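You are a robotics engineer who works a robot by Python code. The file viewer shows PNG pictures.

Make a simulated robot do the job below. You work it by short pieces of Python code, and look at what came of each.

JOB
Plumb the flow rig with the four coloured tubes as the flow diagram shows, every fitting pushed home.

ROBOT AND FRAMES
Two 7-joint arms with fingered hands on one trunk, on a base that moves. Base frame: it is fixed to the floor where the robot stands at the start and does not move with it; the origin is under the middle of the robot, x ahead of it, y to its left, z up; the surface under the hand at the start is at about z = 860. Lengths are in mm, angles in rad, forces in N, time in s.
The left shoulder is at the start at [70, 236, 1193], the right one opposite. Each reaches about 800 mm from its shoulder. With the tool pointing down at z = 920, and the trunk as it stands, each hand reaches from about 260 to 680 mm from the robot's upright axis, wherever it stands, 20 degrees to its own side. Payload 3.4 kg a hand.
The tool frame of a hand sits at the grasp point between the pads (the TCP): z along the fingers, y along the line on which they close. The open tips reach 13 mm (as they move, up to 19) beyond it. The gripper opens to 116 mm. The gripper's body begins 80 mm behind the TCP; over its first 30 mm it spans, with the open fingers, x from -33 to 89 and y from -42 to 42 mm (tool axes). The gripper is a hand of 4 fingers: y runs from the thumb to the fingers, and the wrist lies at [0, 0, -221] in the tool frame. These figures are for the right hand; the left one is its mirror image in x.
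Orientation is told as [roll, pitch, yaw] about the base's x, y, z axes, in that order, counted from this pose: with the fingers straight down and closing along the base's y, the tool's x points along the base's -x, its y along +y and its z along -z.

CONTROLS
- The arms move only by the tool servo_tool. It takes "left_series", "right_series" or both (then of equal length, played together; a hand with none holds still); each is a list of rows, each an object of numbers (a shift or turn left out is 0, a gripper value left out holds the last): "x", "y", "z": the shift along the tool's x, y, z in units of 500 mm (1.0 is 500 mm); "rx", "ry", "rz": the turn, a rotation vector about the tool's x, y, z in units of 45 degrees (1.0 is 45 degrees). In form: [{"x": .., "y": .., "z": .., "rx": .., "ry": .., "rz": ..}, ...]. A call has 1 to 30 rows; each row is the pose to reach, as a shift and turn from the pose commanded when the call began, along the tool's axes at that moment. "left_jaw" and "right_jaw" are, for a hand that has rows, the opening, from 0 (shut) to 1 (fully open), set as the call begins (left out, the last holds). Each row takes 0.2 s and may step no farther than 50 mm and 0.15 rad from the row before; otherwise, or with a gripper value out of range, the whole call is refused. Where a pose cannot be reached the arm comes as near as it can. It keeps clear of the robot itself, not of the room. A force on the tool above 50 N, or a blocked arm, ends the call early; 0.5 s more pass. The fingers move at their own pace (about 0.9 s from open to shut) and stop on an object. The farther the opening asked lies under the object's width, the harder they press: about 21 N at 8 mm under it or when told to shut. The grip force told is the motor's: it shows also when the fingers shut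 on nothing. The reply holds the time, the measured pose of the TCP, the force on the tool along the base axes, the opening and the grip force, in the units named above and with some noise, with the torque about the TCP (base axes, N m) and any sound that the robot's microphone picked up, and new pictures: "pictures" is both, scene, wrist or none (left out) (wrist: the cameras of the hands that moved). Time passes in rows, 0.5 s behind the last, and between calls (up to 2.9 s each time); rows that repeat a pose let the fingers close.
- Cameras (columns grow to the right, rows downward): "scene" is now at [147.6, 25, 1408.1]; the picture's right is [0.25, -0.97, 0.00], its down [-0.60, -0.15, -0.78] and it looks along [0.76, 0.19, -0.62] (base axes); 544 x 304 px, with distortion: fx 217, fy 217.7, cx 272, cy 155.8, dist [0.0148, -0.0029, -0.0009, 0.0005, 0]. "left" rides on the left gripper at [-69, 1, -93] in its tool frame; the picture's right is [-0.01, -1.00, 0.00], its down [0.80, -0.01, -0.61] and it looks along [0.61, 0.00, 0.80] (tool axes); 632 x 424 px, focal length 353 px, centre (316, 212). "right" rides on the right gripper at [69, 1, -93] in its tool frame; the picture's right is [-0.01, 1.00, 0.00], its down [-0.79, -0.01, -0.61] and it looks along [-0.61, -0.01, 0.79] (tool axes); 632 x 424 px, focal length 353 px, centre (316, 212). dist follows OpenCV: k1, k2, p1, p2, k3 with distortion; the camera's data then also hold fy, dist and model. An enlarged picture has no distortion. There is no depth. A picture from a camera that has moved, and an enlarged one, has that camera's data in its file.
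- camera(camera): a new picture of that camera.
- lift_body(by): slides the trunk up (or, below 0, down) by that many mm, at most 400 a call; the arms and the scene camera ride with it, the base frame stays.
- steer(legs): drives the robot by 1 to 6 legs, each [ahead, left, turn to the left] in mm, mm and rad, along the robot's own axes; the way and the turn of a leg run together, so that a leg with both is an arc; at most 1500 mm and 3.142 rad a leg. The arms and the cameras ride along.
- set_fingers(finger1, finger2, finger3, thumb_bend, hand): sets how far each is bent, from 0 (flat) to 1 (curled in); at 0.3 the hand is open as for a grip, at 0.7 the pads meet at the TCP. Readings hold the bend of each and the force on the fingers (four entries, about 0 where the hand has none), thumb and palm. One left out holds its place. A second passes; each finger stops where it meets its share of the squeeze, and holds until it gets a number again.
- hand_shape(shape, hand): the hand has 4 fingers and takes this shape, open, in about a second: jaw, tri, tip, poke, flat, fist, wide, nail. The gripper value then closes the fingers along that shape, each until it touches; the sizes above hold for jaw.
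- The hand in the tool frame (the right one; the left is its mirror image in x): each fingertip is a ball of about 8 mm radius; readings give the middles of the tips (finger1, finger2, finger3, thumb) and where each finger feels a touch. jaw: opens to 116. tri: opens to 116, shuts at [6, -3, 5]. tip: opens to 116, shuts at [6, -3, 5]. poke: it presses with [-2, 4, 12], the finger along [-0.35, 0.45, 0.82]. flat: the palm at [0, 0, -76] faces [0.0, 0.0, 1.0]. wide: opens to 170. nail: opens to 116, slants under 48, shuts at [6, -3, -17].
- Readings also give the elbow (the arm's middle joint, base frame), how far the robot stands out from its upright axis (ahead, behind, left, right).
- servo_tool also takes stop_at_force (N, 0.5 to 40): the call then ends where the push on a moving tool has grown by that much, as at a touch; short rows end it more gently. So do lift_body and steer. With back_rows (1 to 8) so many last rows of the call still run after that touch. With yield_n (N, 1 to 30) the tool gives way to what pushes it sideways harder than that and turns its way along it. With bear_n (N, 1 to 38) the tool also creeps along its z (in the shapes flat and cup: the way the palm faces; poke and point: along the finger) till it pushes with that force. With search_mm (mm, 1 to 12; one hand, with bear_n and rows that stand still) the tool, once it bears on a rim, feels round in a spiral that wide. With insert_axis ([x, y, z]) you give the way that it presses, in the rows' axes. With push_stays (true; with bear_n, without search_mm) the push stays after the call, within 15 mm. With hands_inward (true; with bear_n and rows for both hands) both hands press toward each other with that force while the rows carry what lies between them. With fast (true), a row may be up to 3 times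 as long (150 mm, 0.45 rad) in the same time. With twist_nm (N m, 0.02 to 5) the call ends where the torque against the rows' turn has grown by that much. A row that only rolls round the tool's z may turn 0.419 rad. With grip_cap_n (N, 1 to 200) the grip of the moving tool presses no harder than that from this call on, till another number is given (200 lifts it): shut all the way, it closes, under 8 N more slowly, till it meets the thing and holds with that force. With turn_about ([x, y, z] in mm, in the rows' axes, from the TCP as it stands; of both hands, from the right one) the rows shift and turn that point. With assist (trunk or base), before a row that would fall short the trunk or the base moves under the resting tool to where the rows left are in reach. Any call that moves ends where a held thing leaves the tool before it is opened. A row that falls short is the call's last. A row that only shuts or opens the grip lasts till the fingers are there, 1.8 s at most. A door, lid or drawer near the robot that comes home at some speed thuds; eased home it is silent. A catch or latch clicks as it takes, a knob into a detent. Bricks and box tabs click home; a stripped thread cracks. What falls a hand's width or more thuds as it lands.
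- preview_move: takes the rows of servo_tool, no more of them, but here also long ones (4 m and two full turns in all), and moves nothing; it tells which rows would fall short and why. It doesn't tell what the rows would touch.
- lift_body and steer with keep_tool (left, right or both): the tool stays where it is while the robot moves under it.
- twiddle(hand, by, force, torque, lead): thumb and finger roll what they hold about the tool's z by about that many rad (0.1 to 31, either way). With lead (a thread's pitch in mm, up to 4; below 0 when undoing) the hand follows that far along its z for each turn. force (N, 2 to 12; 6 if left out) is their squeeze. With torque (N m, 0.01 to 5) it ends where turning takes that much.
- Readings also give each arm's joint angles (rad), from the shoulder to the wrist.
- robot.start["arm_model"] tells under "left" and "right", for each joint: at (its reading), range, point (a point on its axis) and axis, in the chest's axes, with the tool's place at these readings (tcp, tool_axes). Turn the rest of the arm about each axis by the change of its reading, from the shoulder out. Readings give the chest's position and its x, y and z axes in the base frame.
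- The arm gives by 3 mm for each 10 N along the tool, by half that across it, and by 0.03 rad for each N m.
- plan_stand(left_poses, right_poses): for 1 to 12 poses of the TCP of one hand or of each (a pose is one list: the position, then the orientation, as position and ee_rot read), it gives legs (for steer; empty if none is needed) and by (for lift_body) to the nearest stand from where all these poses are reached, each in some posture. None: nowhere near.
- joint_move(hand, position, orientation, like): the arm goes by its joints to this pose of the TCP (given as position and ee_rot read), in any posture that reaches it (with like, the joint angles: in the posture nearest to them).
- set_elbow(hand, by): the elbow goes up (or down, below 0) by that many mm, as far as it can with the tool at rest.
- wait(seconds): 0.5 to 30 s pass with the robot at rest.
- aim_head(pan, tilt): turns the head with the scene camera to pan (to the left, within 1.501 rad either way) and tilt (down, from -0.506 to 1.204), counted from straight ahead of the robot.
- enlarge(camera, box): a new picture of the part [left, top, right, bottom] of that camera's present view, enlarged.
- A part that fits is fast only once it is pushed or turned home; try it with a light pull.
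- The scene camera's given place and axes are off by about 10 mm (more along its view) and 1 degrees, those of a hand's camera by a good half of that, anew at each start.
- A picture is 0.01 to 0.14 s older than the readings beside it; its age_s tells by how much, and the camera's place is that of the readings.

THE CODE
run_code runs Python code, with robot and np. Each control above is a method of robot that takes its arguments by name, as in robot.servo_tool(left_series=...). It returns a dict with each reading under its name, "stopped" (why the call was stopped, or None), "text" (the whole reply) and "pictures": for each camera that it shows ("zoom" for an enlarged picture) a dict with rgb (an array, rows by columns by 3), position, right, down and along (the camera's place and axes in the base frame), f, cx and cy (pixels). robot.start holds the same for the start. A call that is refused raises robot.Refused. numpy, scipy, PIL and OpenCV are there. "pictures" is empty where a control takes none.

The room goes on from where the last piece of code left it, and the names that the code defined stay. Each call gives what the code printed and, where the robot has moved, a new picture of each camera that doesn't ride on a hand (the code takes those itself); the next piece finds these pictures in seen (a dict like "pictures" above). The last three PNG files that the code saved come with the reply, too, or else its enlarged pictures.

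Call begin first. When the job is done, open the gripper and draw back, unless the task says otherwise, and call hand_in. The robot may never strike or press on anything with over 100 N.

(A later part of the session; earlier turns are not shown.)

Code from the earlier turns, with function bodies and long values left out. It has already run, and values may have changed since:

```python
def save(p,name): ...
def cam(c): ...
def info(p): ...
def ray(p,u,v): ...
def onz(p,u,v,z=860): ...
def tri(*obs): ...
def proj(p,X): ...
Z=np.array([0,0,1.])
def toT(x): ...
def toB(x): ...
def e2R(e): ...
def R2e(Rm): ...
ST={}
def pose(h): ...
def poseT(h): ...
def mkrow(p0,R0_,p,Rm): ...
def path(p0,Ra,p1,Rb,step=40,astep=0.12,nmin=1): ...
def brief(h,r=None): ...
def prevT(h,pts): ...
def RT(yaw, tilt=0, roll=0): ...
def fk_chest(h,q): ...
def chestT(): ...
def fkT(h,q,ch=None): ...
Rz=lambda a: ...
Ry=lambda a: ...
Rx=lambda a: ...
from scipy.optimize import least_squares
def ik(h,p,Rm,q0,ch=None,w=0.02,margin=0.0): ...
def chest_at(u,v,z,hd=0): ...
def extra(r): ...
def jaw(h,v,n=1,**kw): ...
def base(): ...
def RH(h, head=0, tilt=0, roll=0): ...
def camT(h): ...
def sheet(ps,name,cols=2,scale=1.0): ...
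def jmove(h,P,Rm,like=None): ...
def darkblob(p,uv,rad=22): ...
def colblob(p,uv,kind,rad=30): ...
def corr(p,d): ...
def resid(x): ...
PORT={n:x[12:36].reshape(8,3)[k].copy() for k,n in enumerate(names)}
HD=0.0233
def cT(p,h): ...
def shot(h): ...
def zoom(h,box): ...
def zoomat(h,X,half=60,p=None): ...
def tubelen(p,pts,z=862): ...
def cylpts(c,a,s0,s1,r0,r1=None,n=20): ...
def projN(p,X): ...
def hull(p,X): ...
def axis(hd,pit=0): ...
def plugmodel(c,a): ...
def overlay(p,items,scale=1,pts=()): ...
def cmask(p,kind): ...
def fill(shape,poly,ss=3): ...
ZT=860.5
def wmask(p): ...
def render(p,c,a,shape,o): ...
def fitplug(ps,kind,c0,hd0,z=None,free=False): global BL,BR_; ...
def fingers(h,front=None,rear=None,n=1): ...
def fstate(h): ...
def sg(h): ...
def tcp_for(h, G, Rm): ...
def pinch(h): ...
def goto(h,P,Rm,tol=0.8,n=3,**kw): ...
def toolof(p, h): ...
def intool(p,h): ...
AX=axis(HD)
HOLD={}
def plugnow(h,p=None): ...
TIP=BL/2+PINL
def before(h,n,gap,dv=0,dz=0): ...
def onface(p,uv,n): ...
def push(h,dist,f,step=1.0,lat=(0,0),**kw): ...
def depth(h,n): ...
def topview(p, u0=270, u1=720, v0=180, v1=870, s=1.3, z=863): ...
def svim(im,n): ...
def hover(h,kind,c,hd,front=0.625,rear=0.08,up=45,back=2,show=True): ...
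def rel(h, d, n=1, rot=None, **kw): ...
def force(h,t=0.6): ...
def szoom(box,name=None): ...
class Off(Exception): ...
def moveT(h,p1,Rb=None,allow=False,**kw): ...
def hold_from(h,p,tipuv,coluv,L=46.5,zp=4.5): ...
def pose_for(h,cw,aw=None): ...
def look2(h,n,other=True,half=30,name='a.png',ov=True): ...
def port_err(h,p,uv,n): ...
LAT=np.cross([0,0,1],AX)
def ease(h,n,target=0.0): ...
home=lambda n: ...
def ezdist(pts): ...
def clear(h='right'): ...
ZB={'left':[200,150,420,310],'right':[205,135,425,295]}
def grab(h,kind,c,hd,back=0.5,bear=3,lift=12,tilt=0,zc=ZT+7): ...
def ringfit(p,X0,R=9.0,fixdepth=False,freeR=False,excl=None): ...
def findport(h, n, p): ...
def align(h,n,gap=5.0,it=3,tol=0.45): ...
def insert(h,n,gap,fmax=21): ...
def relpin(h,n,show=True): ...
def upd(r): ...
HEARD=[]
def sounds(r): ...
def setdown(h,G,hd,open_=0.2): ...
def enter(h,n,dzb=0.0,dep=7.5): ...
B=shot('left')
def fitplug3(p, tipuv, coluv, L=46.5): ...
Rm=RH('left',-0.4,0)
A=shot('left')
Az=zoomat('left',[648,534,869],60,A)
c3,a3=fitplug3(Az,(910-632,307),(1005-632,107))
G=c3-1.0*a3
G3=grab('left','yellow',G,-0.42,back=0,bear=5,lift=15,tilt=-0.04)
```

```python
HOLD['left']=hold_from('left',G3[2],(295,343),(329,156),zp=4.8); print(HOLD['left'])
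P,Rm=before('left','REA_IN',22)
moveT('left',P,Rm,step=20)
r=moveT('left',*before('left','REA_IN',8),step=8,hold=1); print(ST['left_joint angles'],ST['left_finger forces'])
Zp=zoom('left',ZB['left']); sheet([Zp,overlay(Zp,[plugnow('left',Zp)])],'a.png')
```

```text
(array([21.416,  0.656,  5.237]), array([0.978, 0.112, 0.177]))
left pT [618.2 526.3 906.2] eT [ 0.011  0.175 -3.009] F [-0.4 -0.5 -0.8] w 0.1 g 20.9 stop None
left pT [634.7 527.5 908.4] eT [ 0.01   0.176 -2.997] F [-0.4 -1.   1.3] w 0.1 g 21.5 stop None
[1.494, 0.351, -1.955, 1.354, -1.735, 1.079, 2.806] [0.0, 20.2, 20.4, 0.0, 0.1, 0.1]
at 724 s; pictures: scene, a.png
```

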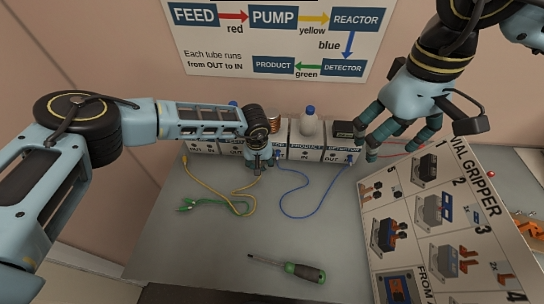

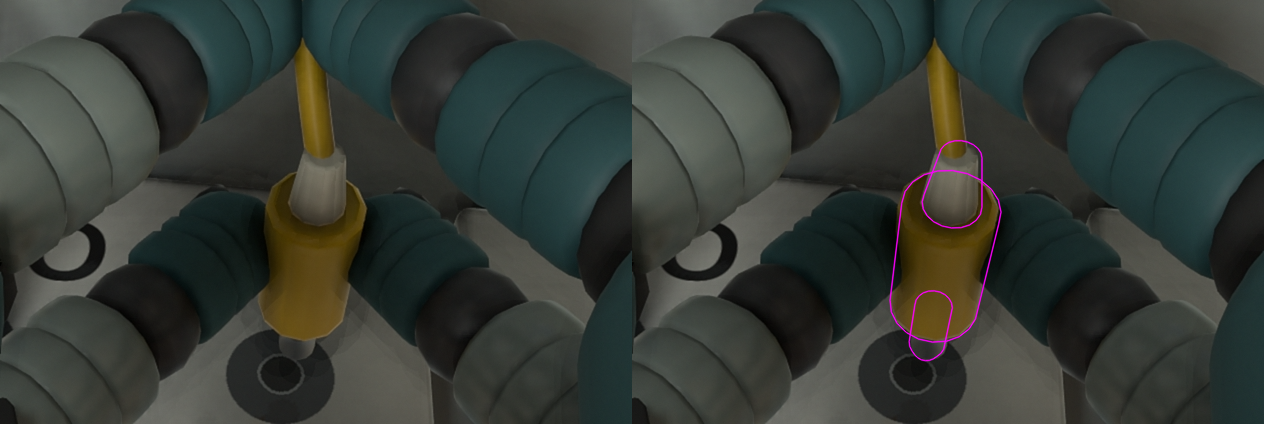

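```python
HOLD['left']=hold_from('left',Zp,(296,343),(328,159),zp=4.5); print(HOLD['left'])
print(enter('left','REA_IN',dzb=0.0))
```

```text
(array([21.479,  0.641,  4.979]), array([0.976, 0.106, 0.189]))
  port from pin [ 8.   -1.54 -0.14] 53 53
  port from pin [ 4.43 -0.46 -0.13] 53 53
  in 6.9 [-4.021  0.176  0.   ] [20.6, 20.6] None
True
at 729 s; pictures: scene, a.png
```

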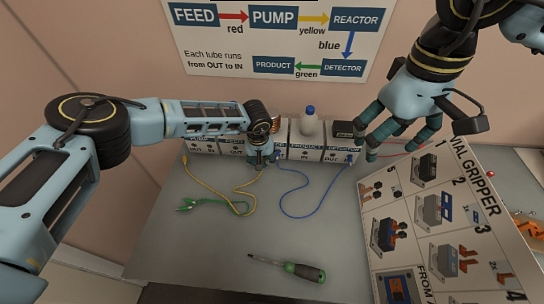

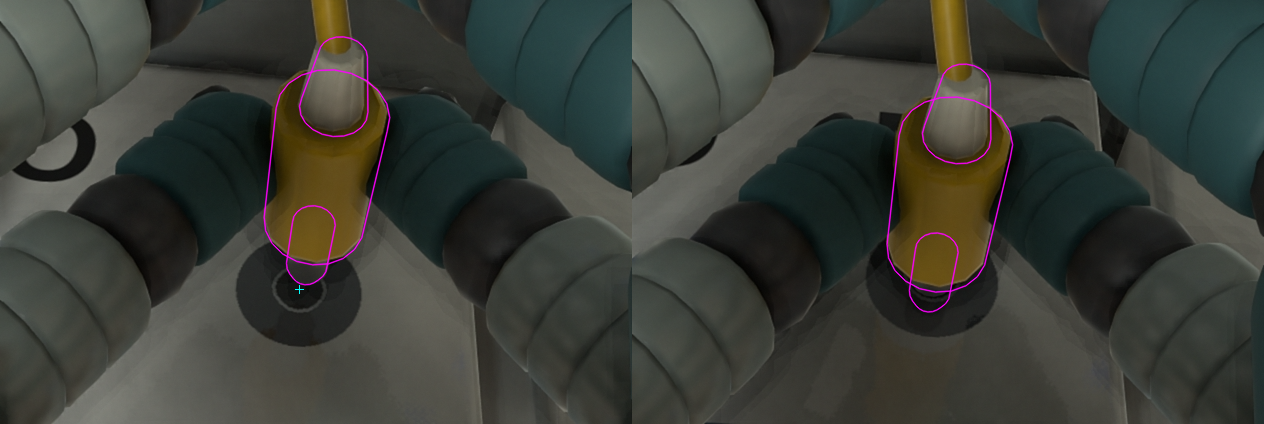

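```python
def seat(h,fmax=19,nmax=12):
    p0=poseT(h)[0]; n0=len(HEARD); after=0
    for k in range(nmax):
        r=rel(h,AX*1.8,2,stop_at_force=9); F=force(h,0.5); f=-F@AX
        print('  +%.1f'%((poseT(h)[0]-p0)@AX),np.round(F,1),ST[h+'_finger forces'][1:3],r['stopped'] or '')
        sn=any('snap' in l or 'click' in l for l in HEARD[n0:])
        if r['stopped'] or min(ST[h+'_finger forces'][1:3])<3 or np.hypot(F@LAT,F[2])>6: break
        if (sn and f>13) or f>fmax: break
    return any('snap' in l or 'click' in l for l in HEARD[n0:])
def ease(h,target=0.0):
    for k in range(5):
        F=force(h,0.5); f=-(F@AX)
        if abs(f-target)<1.2: break
        rel(h,-AX*np.clip((f-target)/2.6,-5,5),2)
    print('  eased',np.round(F,1),np.round(poseT(h)[0],1))
def release(h,pull=5):
    ease(h,0); ease(h,-pull); ease(h,0)
    jaw(h,0.22,n=3); r=rel(h,-AX*8+Z*40,6,stop_at_force=4); brief(h,r)
print(seat('left'))
p=zoomat('left',PORT['REA_IN']-AX*14,60); svim(p['rgb'],'a.png')
```

```text
+4.0 [-2.9 -0.7 -0.4] [20.5, 20.5] 
  +3.9 [-8.   0.3 -0.7] [20.1, 21.4] 
  +4.3 [-9.6 -0.5 -2.7] [20.6, 21.3] 
  +5.0 [-12.1  -0.8  -2.8] [20.7, 21.4] 
  +6.5 [-16.   -1.8  -2.3] [21.1, 21.2] 
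  +7.3 [-17.5  -0.1  -2.8] [20.8, 22.6] 
  ** heard: snap
  +10.9 [-13.9  -1.6  -1.5] [21.5, 21.9] 
True
at 738 s; pictures: scene, a.png
```

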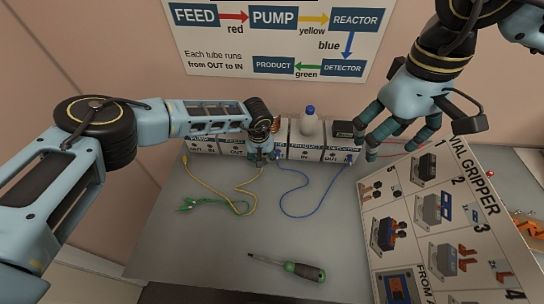

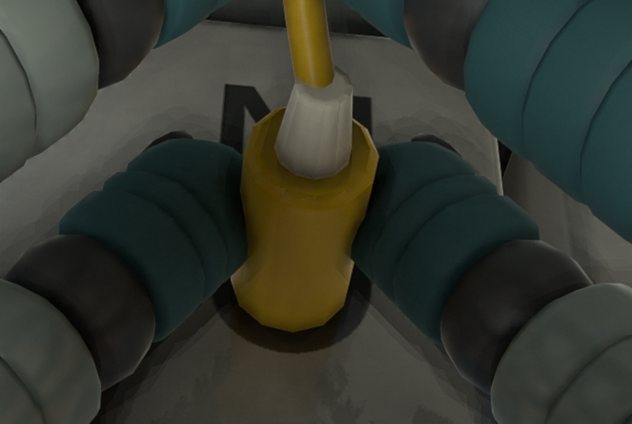

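```python
p0=poseT('left')[0]; rel('left',AX*1.5,2); print(force('left',0.5),poseT('left')[0]-p0)
release('left',pull=4)
moveT('left',[590,620,1000],RH('left',-0.1),jaw=1.0)
upd(robot.hand_shape(shape='wide',hand='left'))
moveT('left',[540,680,1030],RH('left',-0.05,-0.45),hold=1)
B=shot('left'); svim(topview(B,400,710,460,860,2.2,z=866),'b.png')
Bz=zoomat('left',[500,590,866],60,B); svim(Bz['rgb'][::-1,::-1],'a.png')
```

```text
[-17.046  -0.822  -0.9  ] [ 0.132 -0.051 -0.2  ]
  eased [ 0.4 -0.2 -3.2] [659.1 525.7 905.8]
  eased [ 3.8  0.4 -2.8] [658.9 525.5 905.9]
  eased [-0.1 -0.7 -0.6] [659.1 525.7 905.7]
left pT [659.5 526.4 907.1] eT [ 0.01   0.184 -3.   ] F [-0.1 -0.6 -1.1] w 27.7 g 0.0 stop None
left pT [651.2 526.2 946.8] eT [ 0.01   0.184 -3.   ] F [-0.  -0.4 -0.6] w 27.7 g 0.1 stop None
left pT [590.  621.1 999.8] eT [0.004 0.002 3.041] F [-0.  -0.4 -0.2] w 115.1 g 0.1 stop None
left pT [ 538.4  680.2 1030.9] eT [-0.005 -0.451  3.096] F [-1.   0.3  0. ] w 169.9 g 0.1 stop None
at 755 s; pictures: scene, b.png, a.png
```

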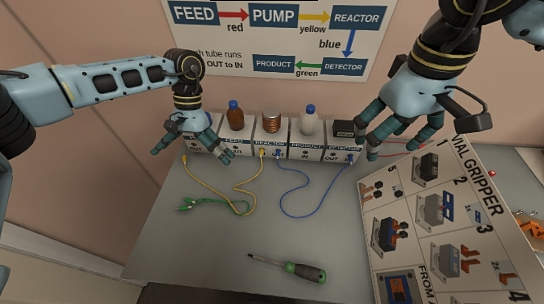

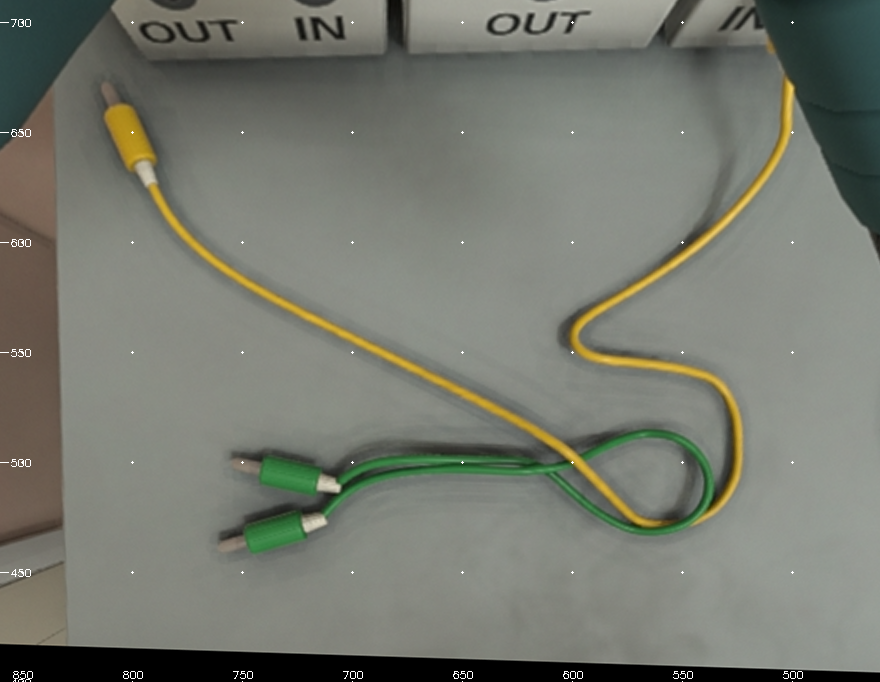

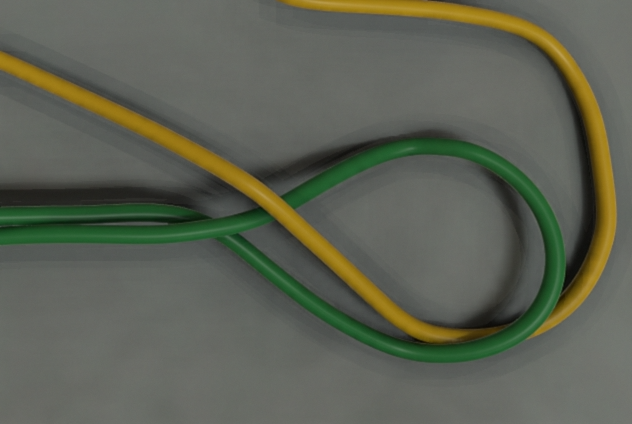

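```python
c,hd,sc=fitplug([B],'yellow',[649,803],0.4); print(c,hd,sc)
upd(robot.hand_shape(shape='jaw',hand='left')); jaw('left',0.2,n=4)
Rm=RH('left',0.25,0)
moveT('left',tcp_for('left',[635,800,960],Rm),Rm)
moveT('left',tcp_for('left',[645,801,900],Rm),Rm,step=15,stop_at_force=4,hold=1); print(ST['left_joint angles'])
A=shot('left'); Az=zoomat('left',c,60,A); c,hd,sc=fitplug([Az],'yellow',c,hd); print(c,hd,sc); sheet([A,overlay(Az,[(c,axis(hd))])],'a.png')
```

```text
[646.141 799.888 867.5  ] 0.4156447121125456 0.942
left pT [ 538.4  680.3 1031. ] eT [-0.005 -0.451  3.096] F [-0.5 -0.2 -0.1] w 22.9 g 0.1 stop None
left pT [617.5 793.9 965.1] eT [ 0.     0.004 -2.894] F [0.6 0.9 0.7] w 23.3 g 0.0 stop None
left pT [625.9 794.9 906.1] eT [ 0.001 -0.001 -2.894] F [ 0.  -0.3  0.1] w 23.3 g 0.1 stop None
[1.468, 0.857, -1.922, 1.22, -1.484, 1.141, 2.175]
[646.608 801.395 867.5  ] 0.42395176067246193 0.963
at 763 s; pictures: scene, a.png
```

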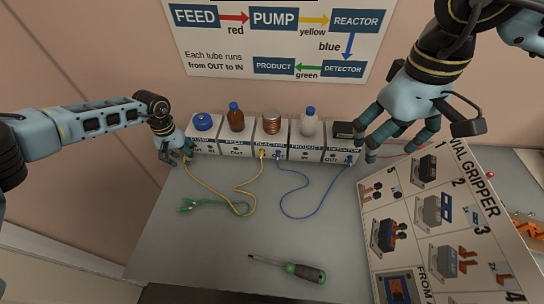

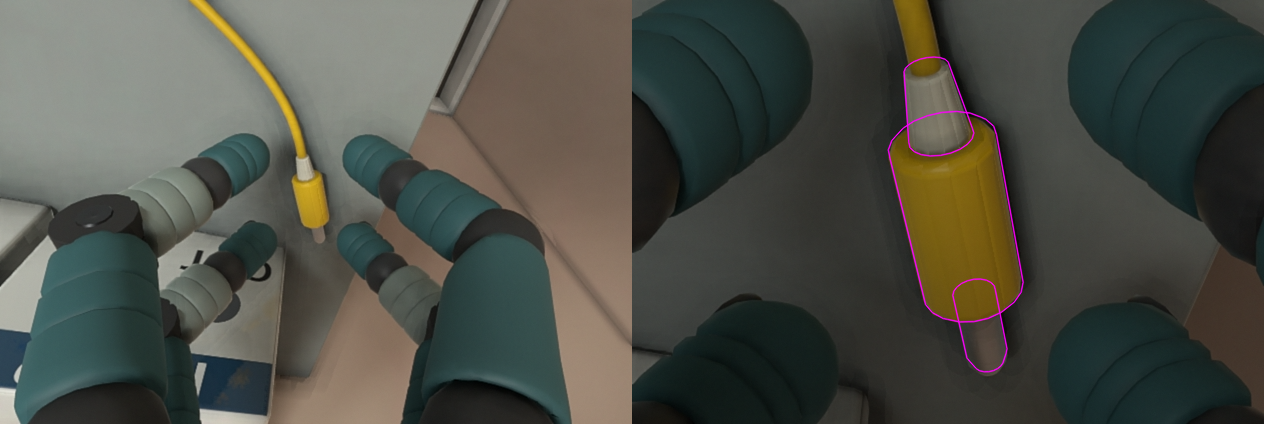

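```python
G3=grab('left','yellow',c,0.36,back=0,bear=10,lift=15,tilt=-0.07)
if min(ST['left_finger forces'][1:3])>2:
    moveT('left',[560,760,1020],RH('left',0.2,-0.07),step=25)
    moveT('left',[430,740,1060],RH('left',0.1,-0.1),step=25)
    moveT('left',[340,760,960],RH('left',0.0,-0.25),step=25); print(ST['left_joint angles'],ST['left_finger forces'])
    z1=szoom([140,150,280,280])
    sheet([G3[2],z1],'a.png')
```

```text
left pT [629.4 795.7 883.9] eT [-0.003 -0.072 -2.78 ] F [-1.2  0.8 -0.1] w 23.3 g 0.1 stop None
left pT [630.7 794.9 875.4] eT [-0.002 -0.071 -2.782] F [ 0.2 -0.5  0. ] w 23.4 g 0.1 stop stopped in row 5 (left hand): the force on the tool changed by as much as was asked; the commanded pose now lies on the row's line, as far along as the tool got
left pT [630.5 794.9 875.7] eT [-0.003 -0.065 -2.78 ] F [0.2 0.8 9.6] w 0.0 g 21.1 stop None
[[-19.0, 6.3, 5.7], [18.6, 11.0, 4.1], [19.2, -11.7, 3.8], [-19.3, -2.9, 4.8]] [0.1, 20.7, 23.5, 0.0, 0.0, 0.0]
left pT [630.4 795.8 885.8] eT [-0.002 -0.071 -2.781] F [-0.3  0.3  0.2] w 0.0 g 21.2 stop None
[[-19.0, 6.3, 5.7], [18.6, 11.0, 4.1], [19.5, -10.8, 4.3], [-19.3, -2.9, 4.8]] [0.0, 17.6, 18.2, 0.0, 0.0, 0.0]
left pT [ 559.7  763.  1022. ] eT [ 0.004 -0.065 -2.934] F [ 0.  -0.8 -0.2] w 0.0 g 20.7 stop None
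left pT [ 430.6  738.5 1061.5] eT [-0.003 -0.105 -3.043] F [-0.3 -0.7 -0.6] w 0.0 g 20.7 stop None
left pT [339.3 760.4 957.2] eT [ 0.002 -0.252  3.139] F [-0.6 -1.9  0.6] w 0.0 g 21.2 stop None
[1.511, 1.599, -1.944, 2.36, -1.703, 1.447, 2.339] [0.0, 17.1, 17.5, 0.0, 0.0, 0.0]
at 776 s; pictures: scene, a.png
```

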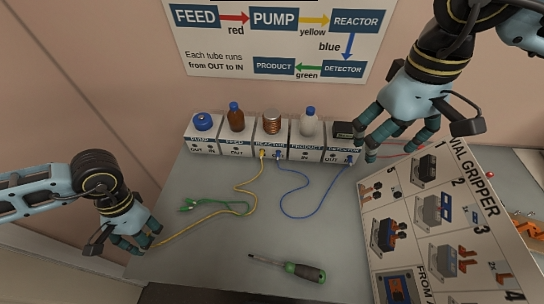

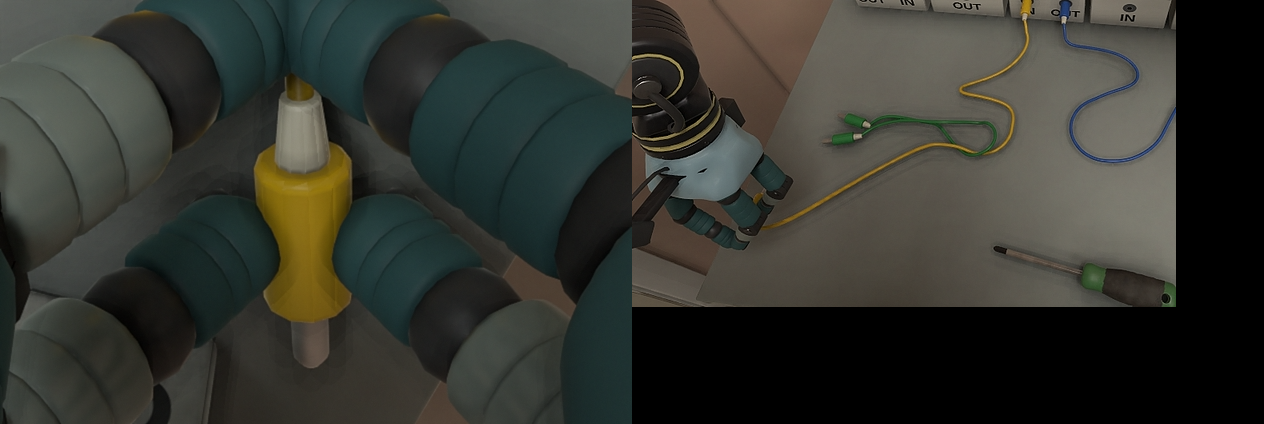

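```python
Rm=RH('left',0.0,-0.36)
moveT('left',tcp_for('left',[370,760,885],Rm),Rm,step=20)
r=rel('left',[0,0,-14],7,stop_at_force=2); brief('left',r)
jaw('left',0.22,n=2); rel('left',[0,0,40],3)
moveT('left',[440,720,1010],RH('left',-0.05,-0.45),jaw=1.0,hold=1)
B=shot('left'); svim(topview(B,300,600,500,860,2.2,z=866),'b.png')
```

```text
left pT [353.8 759.6 896.7] eT [ 0.001 -0.355  3.138] F [-0.8  0.2 -0.5] w 0.0 g 21.4 stop None
left pT [354.5 759.1 885.3] eT [ 0.002 -0.353 -3.141] F [-0.2  0.5  1.8] w 0.0 g 21.0 stop stopped in row 7 (left hand): the force on the tool changed by as much as was asked; the commanded pose now lies on the row's line, as far along as the tool got
left pT [354.7 759.4 885.5] eT [ 0.002 -0.353  3.14 ] F [0.2 0.8 0.1] w 26.6 g 0.0 stop None
left pT [ 438.6  719.8 1011.5] eT [-0.004 -0.458  3.097] F [-0.5  0.9  0.3] w 115.7 g 0.1 stop None
at 784 s; pictures: scene, b.png
```

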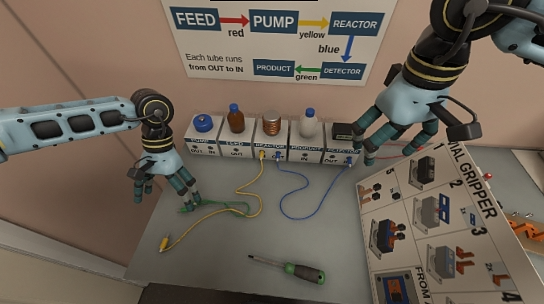

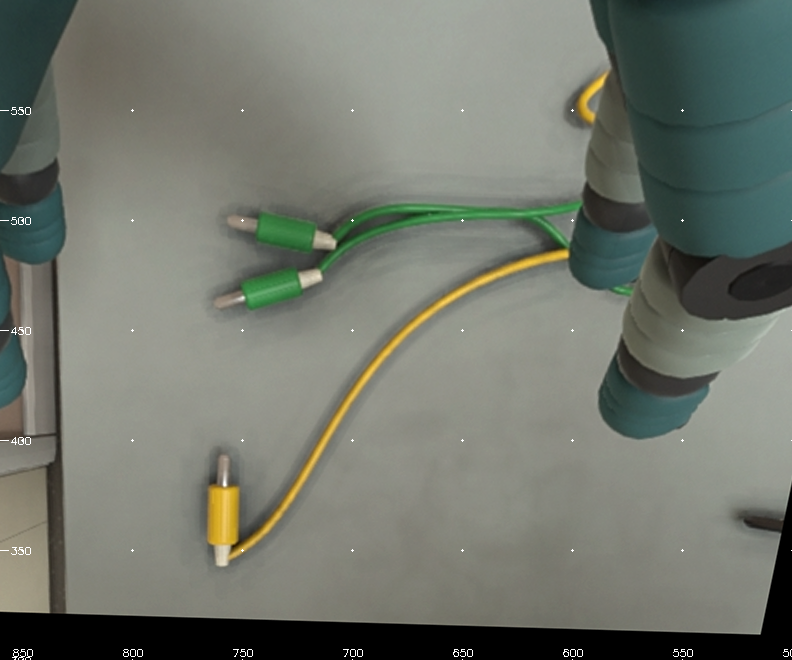

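```python
c,hd,sc=fitplug([B],'green',[469,737],1.9); print(c,hd,sc); cG1,hG1=c,hd
moveT('left',[480,780,1200],RH('left',-0.3,0),jaw=0.3)
r=upd(robot.steer(legs=[[0,150,0]])); base(); brief('left'); brief('right')
jaw('right',0.17,n=3)
for P,Rm in ((tcp_for('right',c,RH('right',hd)),RH('right',hd)),(tcp_for('right',PORT['DET_OUT']-AX*14,RH('right',HD,-0.07)),RH('right',HD,-0.07))):
    q,e,ea,pts=ik('right',P,Rm,ST['right_joint angles'],w=0.01); print(np.round(q,2),round(e,1),ezdist(pts))
moveT('right',[480,600,1050],RH('right',1.4))
c,hd=hover('right','green',c,hd,front=None,up=28)
```

```text
[468.552 736.372 867.5  ] 1.8577794998695072 0.771
left pT [ 482.4  780.4 1199.4] eT [0.005 0.003 2.837] F [ 0.8  0.5 -0.3] w 33.9 g 0.0 stop None
base [ 84.8 589.2] 0.004 chest z 1289.6
left pT [ 480.2  934.1 1199. ] eT [0.002 0.002 2.842] F [-0.5 -0.2 -0.5] w 34.5 g 0.1 stop None
right pT [ 493.8  426.4 1201.5] eT [-0.003  0.003  0.404] F [0.2 1.1 0.1] w 57.7 g 0.1 stop None
right pT [ 494.4  424.2 1199.9] eT [-0.002  0.003  0.403] F [ 0.5 -0.3 -0.2] w 20.1 g 0.1 stop None
[ 1.31 -0.24 -1.95  1.11 -1.67  1.18  1.13] 0.0 341
[ 1.38  0.56 -1.79  0.86 -1.46  1.29  1.84] 0.0 206
right pT [ 477.1  600.1 1051. ] eT [-0.002  0.003  1.397] F [-0.2  0.8  0.7] w 20.2 g 0.1 stop None
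right pT [475.4 716.6 900.7] eT [ 0.006 -0.002  1.861] F [-0.7  0.   0.1] w 20.2 g 0.2 stop None
plug [471.482 733.886 867.5  ] 1.838 0.822 [1.335, -0.19, -1.866, 1.203, -1.7, 1.26, 1.157]
at 794 s; pictures: scene, a.png
```

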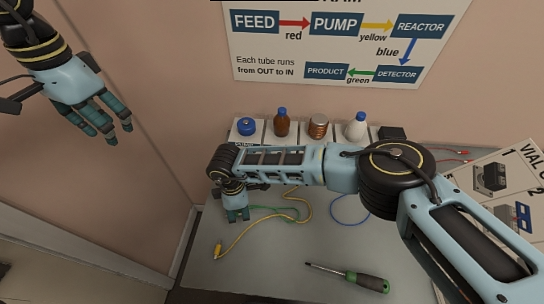

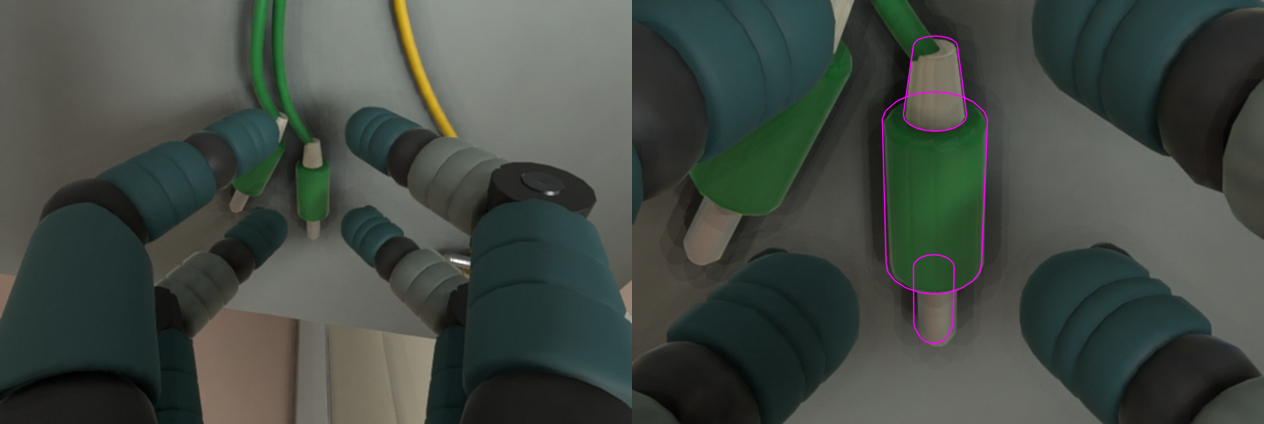

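```python
G3=grab('right','green',c,hd,back=1.5,bear=6,lift=15,tilt=-0.14)
sheet(list(G3)+[shot('right')],'a.png')
```

```text
right pT [476.2 713.6 884.9] eT [0.005 0.146 1.839] F [-0.2 -0.1 -0.2] w 20.2 g 0.0 stop None
right pT [475.6 712.5 876.5] eT [0.005 0.146 1.839] F [ 0.4  0.3 -1.5] w 20.8 g 0.0 stop stopped in row 5 (right hand): the force on the tool changed by as much as was asked; the commanded pose now lies on the row's line, as far along as the tool got
right pT [476.1 713.1 875.8] eT [-0.003  0.143  1.842] F [ 0.5 -1.   7.5] w 0.1 g 20.9 stop None
[[18.9, 5.5, 4.1], [-19.5, 11.1, 3.9], [-18.9, -11.0, 4.2], [18.5, -2.1, 3.8]] [0.0, 23.9, 20.0, 0.1, 0.0, 0.0]
right pT [476.3 712.6 889.5] eT [-0.001  0.144  1.839] F [ 0.7 -0.  -0.5] w 0.1 g 20.7 stop None
[[18.9, 5.5, 4.1], [-19.5, 11.1, 3.9], [-18.9, -11.0, 4.2], [18.5, -2.1, 3.8]] [0.0, 18.8, 19.0, 0.0, 0.1, 0.0]
at 803 s; pictures: scene, a.png
```

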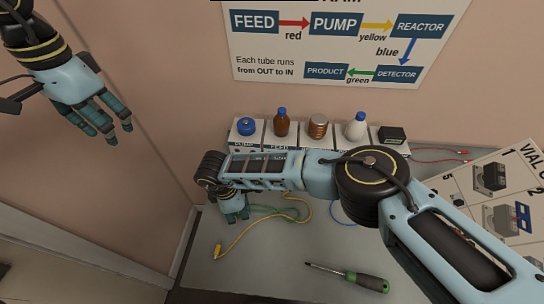

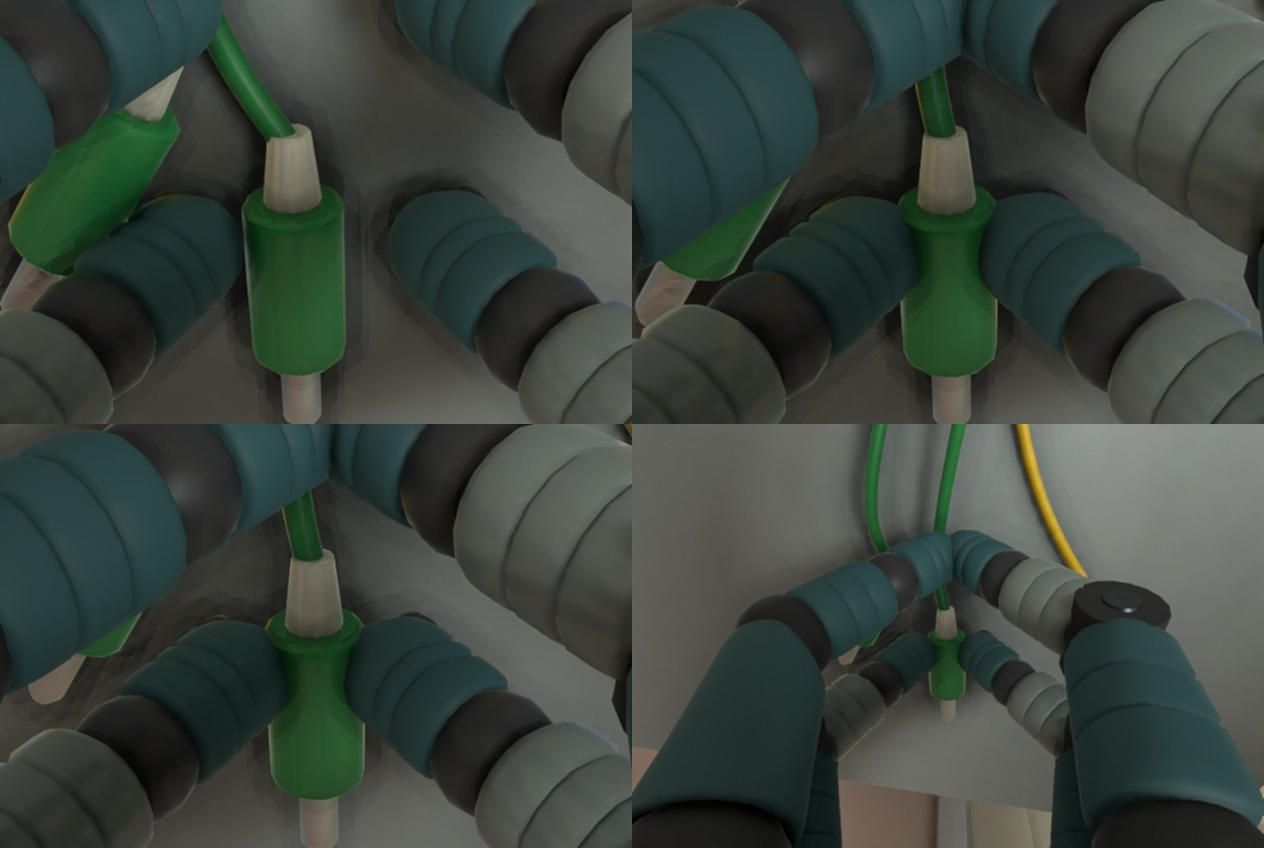

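```python
ZB['right']=[200,145,430,310]
HOLD['right']=hold_from('right',G3[2],(319,410),(312,132),zp=6); print(HOLD['right'])
def via(h,wps,step=30,**kw):
    p0,Ra=poseT(h); W=[]; a,A_=p0,Ra
    for P,Rm in wps: W+=path(a,A_,np.array(P,float),Rm,step,0.13); a,A_=np.array(P,float),Rm
    while W:
        ch,W=W[:30],W[30:]
        r=upd(robot.servo_tool(**{h+'_series':[mkrow(p0,Ra,p,Rm) for p,Rm in ch]},**kw))
        if r['stopped']: break
        p0,Ra=ch[-1]
    brief(h,r); e=np.linalg.norm(poseT(h)[0]-a)
    if e>8 and not r['stopped']: print(ST[h+'_joint angles']); raise Off(str(e))
    return r
via('right',[([470,660,980],RH('right',1.5,-0.14)),([480,480,1000],RH('right',0.7,-0.14)),([570,330,950],RH('right',0.15,-0.14)),before('right','DET_OUT',25)])
moveT('right',*before('right','DET_OUT',9),step=8,hold=1); print(ST['right_joint angles'],ST['right_finger forces'])
Zp=zoom('right',ZB['right']); sheet([Zp,overlay(Zp,[plugnow('right',Zp)])],'a.png')
```

```text
(array([-22.334,  -1.204,   5.503]), array([-0.989,  0.006, -0.148]))
  ** heard: thud
right pT [623.6 290.9 912.6] eT [0.003 0.149 0.016] F [-0.4  0.7  0.5] w 0.1 g 21.0 stop None
right pT [637.2 291.7 914.9] eT [0.003 0.153 0.015] F [-0.4  0.5  0.5] w 0.1 g 21.2 stop None
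[1.386, 0.618, -1.785, 0.963, -1.456, 1.363, 1.894] [0.0, 0.0, 0.0, 0.1, 0.0, 0.1]
at 808 s; pictures: scene, a.png
```

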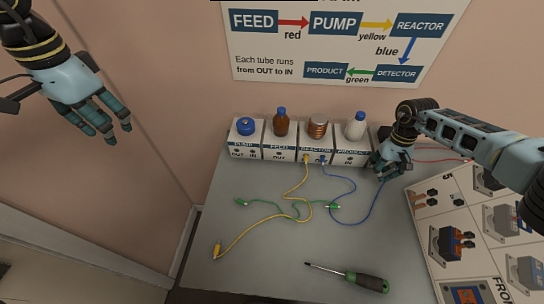

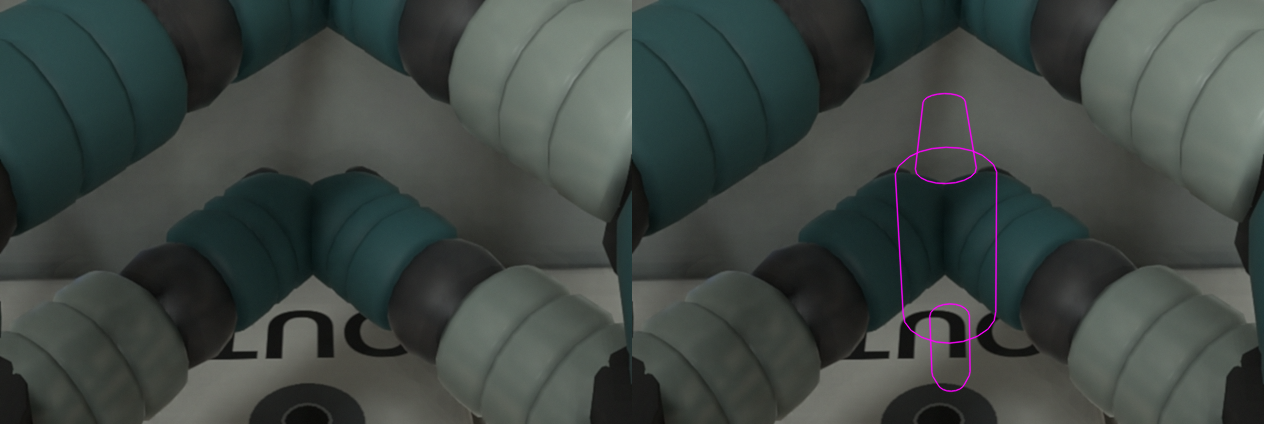

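```python
moveT('right',[580,340,1000],RH('right',0.2),jaw=1.0)
upd(robot.hand_shape(shape='wide',hand='right'))
moveT('right',[540,520,1060],RH('right',0.2,-0.42),hold=1)
B=shot('right'); svim(topview(B,360,710,280,800,1.8,z=866),'b.png')
```

```text
right pT [580.5 337.9 998.2] eT [-0.008 -0.009  0.203] F [0.3 0.1 0.3] w 115.9 g 0.0 stop None
right pT [ 541.1  520.3 1062.6] eT [0.005 0.422 0.204] F [-0.2  0.5  0.7] w 168.8 g 0.1 stop None
at 812 s; pictures: scene, b.png
```

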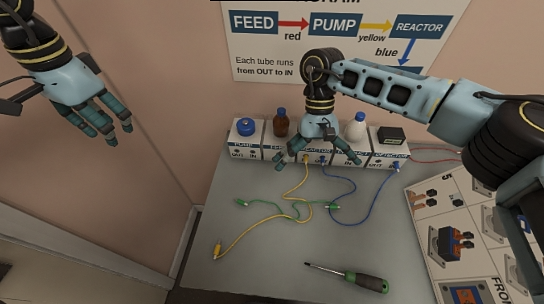

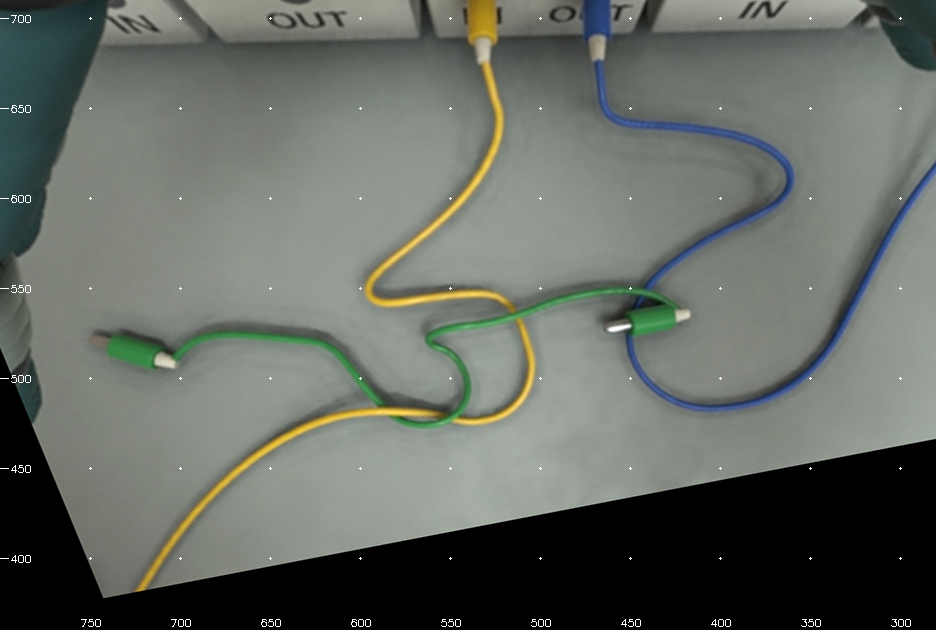

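```python
moveT('right',[500,330,1220],RH('right',0.4))
r=upd(robot.steer(legs=[[0,-60,0]])); base()
def dragplug(h,c,hd,c2,hd2=None,press=2.5):
    hd2=hd if hd2 is None else hd2
    Rm=RH(h,hd); jaw(h,0.03,n=3)
    goto(h,tcp_for(h,[c[0],c[1],ZT+30],Rm),Rm,step=10)
    r=rel(h,[0,0,-14],7,stop_at_force=2.0); brief(h,r)
    A0=zoom(h,ZB[h])
    p0,Ra=poseT(h); R2=Rz(hd2-hd)@Ra; G=pinch(h); P2=np.array([c2[0],c2[1],G[2]])-R2@(Ra.T@(G-p0))
    rows=[mkrow(p0,Ra,p0,Ra)]*3+[mkrow(p0,Ra,p,Rm) for p,Rm in path(p0,Ra,P2,R2,4,0.06)]
    r=upd(robot.servo_tool(**{h+'_series':rows[:30]},bear_n=press)); brief(h,r)
    A1=zoom(h,ZB[h]); rel(h,[0,0,25],3)
    return A0,A1
moveT('left',[400,800,1050],RH('left',-0.1))
c,hd=hover('left','yellow',[365,758],0.0,front=None,up=30,show=False)
A0,A1=dragplug('left',c,hd,[415,760],0.0)
jaw('left',0.5,n=3); sheet([A0,A1,shot('left')],'a.png',cols=3,scale=0.75)
```

```text
right pT [ 499.8  330.6 1220.8] eT [ 0.002 -0.002  0.399] F [-0.3  0.6 -0.4] w 168.8 g 0.0 stop None
base [ 84.1 531.6] 0.001 chest z 1292.0
left pT [ 399.8  803.5 1051.1] eT [0.002 0.    3.045] F [-0.5  0.6  0.3] w 34.5 g 0.1 stop None
left pT [345.1 756.3 900.6] eT [0.003 0.003 3.139] F [ 0.4  0.1 -0.2] w 34.5 g 0.1 stop None
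plug [368.373 758.651 867.5  ] -0.026 0.981 [1.3, 1.265, -2.058, 2.449, -2.238, 1.187, 2.902]
left pT [345.2 756.4 900.6] eT [0.003 0.005 3.137] F [-0.2  0.5 -0.4] w 3.6 g 0.0 stop None
left pT [348.9 760.3 894.9] eT [ 0.005 -0.004  3.119] F [-0.9  0.5  0. ] w 3.6 g 0.0 stop None
left pT [348.8 762.  881.8] eT [ 0.005 -0.003  3.119] F [ 0.6 -0.5  1.3] w 4.0 g 0.1 stop None
left pT [395.4 759.9 880.6] eT [ 0.004 -0.006  3.138] F [-0.2  0.1  2.2] w 3.2 g 0.1 stop None
left pT [394.7 759.  905.7] eT [ 0.005 -0.006  3.137] F [-0.2 -0.4 -0.4] w 57.7 g 0.0 stop None
at 831 s; pictures: scene, a.png
```

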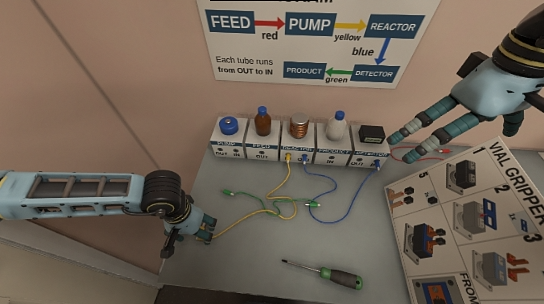

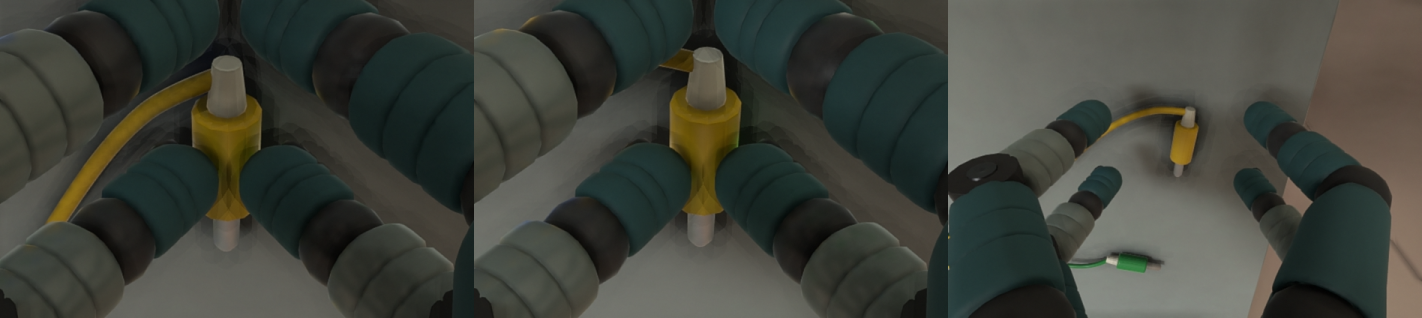

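```python
A=shot('left'); c,hd,sc=fitplug([zoomat('left',[414,760,867],70,A)],'yellow',[414,760],0.0); print(c,hd,sc)
upd(robot.hand_shape(shape='nail',hand='left')); jaw('left',0.21,n=6); fstate('left')
def tcp_nail(h,G,Rm): return np.array(G,float)-Rm@np.array([19*sg(h),0,-17.7])
ZN={'left':[170,170,450,370],'right':[180,150,460,350]}
def ngrab(h,c,hd,back=1.5,bear=3,cap=5,tilt=0,roll=0,lift=16):
    Rm=RH(h,hd,tilt,roll); G=np.array([c[0],c[1],0])-back*axis(hd); G[2]=871
    goto(h,tcp_nail(h,G+[0,0,20],Rm),Rm,step=15,stop_at_force=4)
    goto(h,tcp_nail(h,G+[0,0,7],Rm),Rm,step=5,stop_at_force=3)
    r=rel(h,[0,0,-11],6,stop_at_force=2.5); brief(h,r)
    A0=zoom(h,ZN[h])
    r=upd(robot.servo_tool(**{h+'_series':[dict(z=0)]*9,h+'_jaw':0.0},bear_n=bear,grip_cap_n=cap)); brief(h,r); print(ST[h+'_fingertips'],ST[h+'_finger forces'])
    A1=zoom(h,ZN[h])
    r=rel(h,[0,0,lift],3); brief(h,r); print(ST[h+'_fingertips'],ST[h+'_finger forces'])
    A2=zoom(h,ZN[h])
    return A0,A1,A2
G3=ngrab('left',c,hd)
r=upd(robot.servo_tool(left_series=[dict(z=0)]*6,left_jaw=0.0,grip_cap_n=200)); print(ST['left_fingertips'],ST['left_finger forces'])
A3=zoom('left',ZN['left'])
sheet(list(G3)+[A3],'a.png')
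```

```text
[411.184 760.121 867.5  ] -0.15672028506495236 0.99
left pT [394.7 759.  905.7] eT [ 0.005 -0.006  3.137] F [0.1 0.3 0.7] w 23.7 g 0.0 stop None
  bend [0.66, 0.66, 0.66, 0.48] front tips [18.7, 20.0, -16.9] [19.1, -20.6, -16.9] ff [0.0, 0.1, 0.1, 0.0, 0.0, 0.1]
left pT [391.4 762.2 873.8] eT [-0.006  0.006  2.994] F [0.1 0.4 1. ] w 23.7 g 0.0 stop None
left pT [391.4 763.3 859.9] eT [-0.005 -0.004  2.987] F [-1.2  0.5  0.3] w 23.7 g 0.0 stop None
left pT [390.5 763.9 851.9] eT [-0.007 -0.003  2.987] F [1.  0.4 2.2] w 23.8 g 0.0 stop stopped in row 6 (left hand): the force on the tool changed by as much as was asked; the commanded pose now lies on the row's line, as far along as the tool got
left pT [390.8 763.7 851.1] eT [-0.005 -0.003  2.987] F [0.6 0.5 1.1] w 2.0 g 4.5 stop stopped in row 9 (left hand): the held thing left the tool; the commanded pose is now the measured one
[[-18.8, 7.1, -17.6], [19.0, 12.9, -18.1], [19.4, -13.6, -17.5], [-18.7, -5.6, -18.2]] [0.0, 5.3, 5.4, 0.0, 0.0, 0.0]
left pT [389.4 763.3 867. ] eT [-0.005 -0.003  2.987] F [-0.6 -0.8  0.6] w 1.9 g 4.5 stop None
[[-18.8, 7.1, -17.6], [19.0, 12.9, -18.1], [19.4, -13.6, -17.5], [-18.7, -5.6, -18.2]] [0.0, 3.8, 3.9, 0.0, 0.0, 0.0]
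[[-19.0, 5.5, -20.3], [18.9, 12.6, -17.8], [19.3, -11.2, -19.4], [-19.0, -4.1, -20.0]] [0.1, 16.6, 17.1, 0.1, 0.1, 0.0]
at 845 s; pictures: scene, a.png
```

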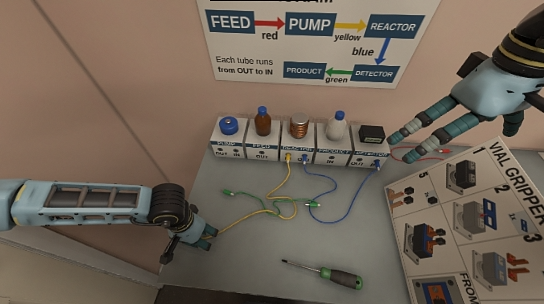

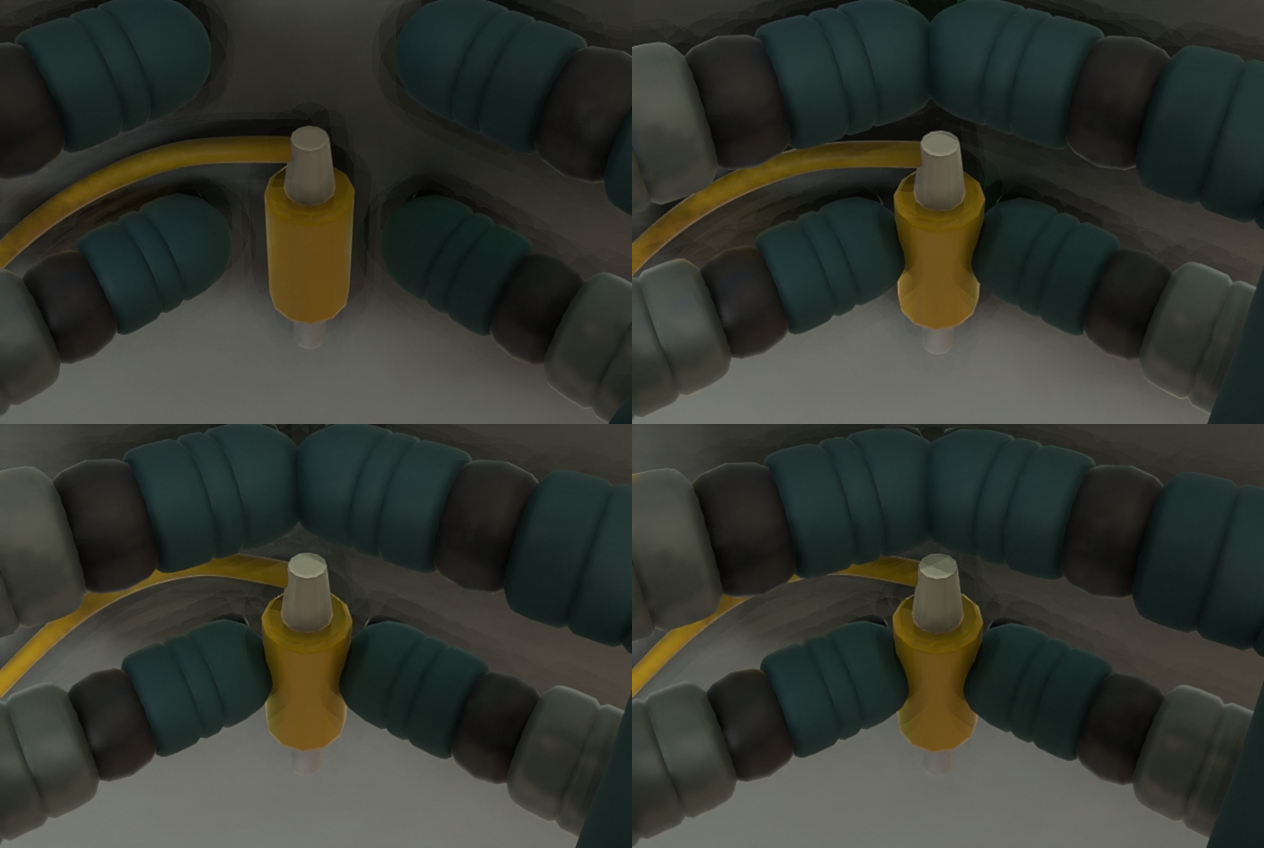

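```python
upd(robot.wait(seconds=25)); print(ST['left_fingertips'],ST['left_finger forces'])
A4=zoom('left',ZN['left']); print(A4['f'])
sheet([A3['rgb'][100:380,200:420],A4['rgb'][100:380,200:420]],'a.png',scale=2)
```

```text
[[-19.0, 5.5, -20.3], [18.9, 12.6, -17.8], [19.3, -11.2, -19.4], [-19.0, -4.1, -20.0]] [0.1, 16.6, 17.0, 0.0, 0.0, 0.1]
749.3
at 870 s; pictures: scene, a.png
```

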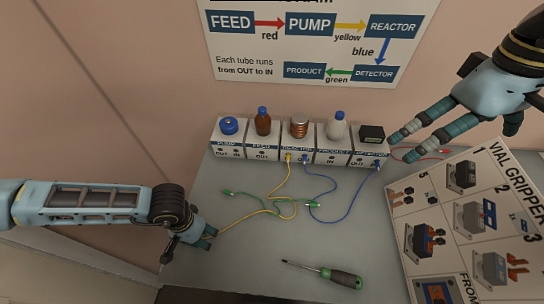

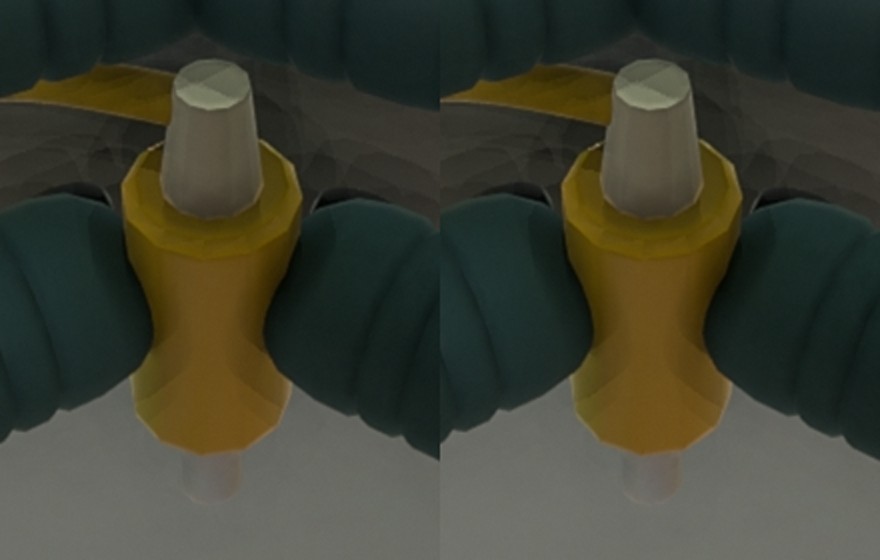

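```python
for zp in (-18,-16.5,-15): print(zp,hold_from('left',A4,(306,336.5),(306,142.5),zp=zp))
HOLD['left']=hold_from('left',A4,(306,336.5),(306,142.5),zp=-16.5)
Rm=RH('left',0,0)
via('left',[([420,730,960],RH('left',-0.15)),([490,680,1040],RH('left',-0.1)),([580,670,1010],Rm),([600,760,930],Rm),before('left','PUMP_OUT',25)],step=12)
moveT('left',*before('left','PUMP_OUT',9),step=6,hold=1); print(ST['left_joint angles'],ST['left_finger forces'])
Zp=zoom('left',ZN['left']); sheet([Zp,overlay(Zp,[plugnow('left',Zp)])],'a.png')
```

```text
-18 (array([ 18.014,   1.132, -18.008]), array([1.   , 0.006, 0.009]))
-16.5 (array([ 19.658,   1.174, -16.505]), array([ 1.   ,  0.005, -0.007]))
-15 (array([ 21.246,   1.215, -15.051]), array([ 1.   ,  0.005, -0.023]))
left pT [614.7 768.1 892.2] eT [ 0.    -0.009 -3.12 ] F [-0.3  0.2  0.1] w 1.2 g 21.2 stop None
left pT [628.6 768.6 887.6] eT [ 0.    -0.011 -3.111] F [ 0.2 -1.  -0.3] w 1.7 g 20.9 stop None
[1.299, 0.646, -1.726, 1.227, -1.67, 1.206, 2.217] [0.1, 16.3, 16.7, 0.0, 0.0, 0.0]
at 881 s; pictures: scene, a.png
```

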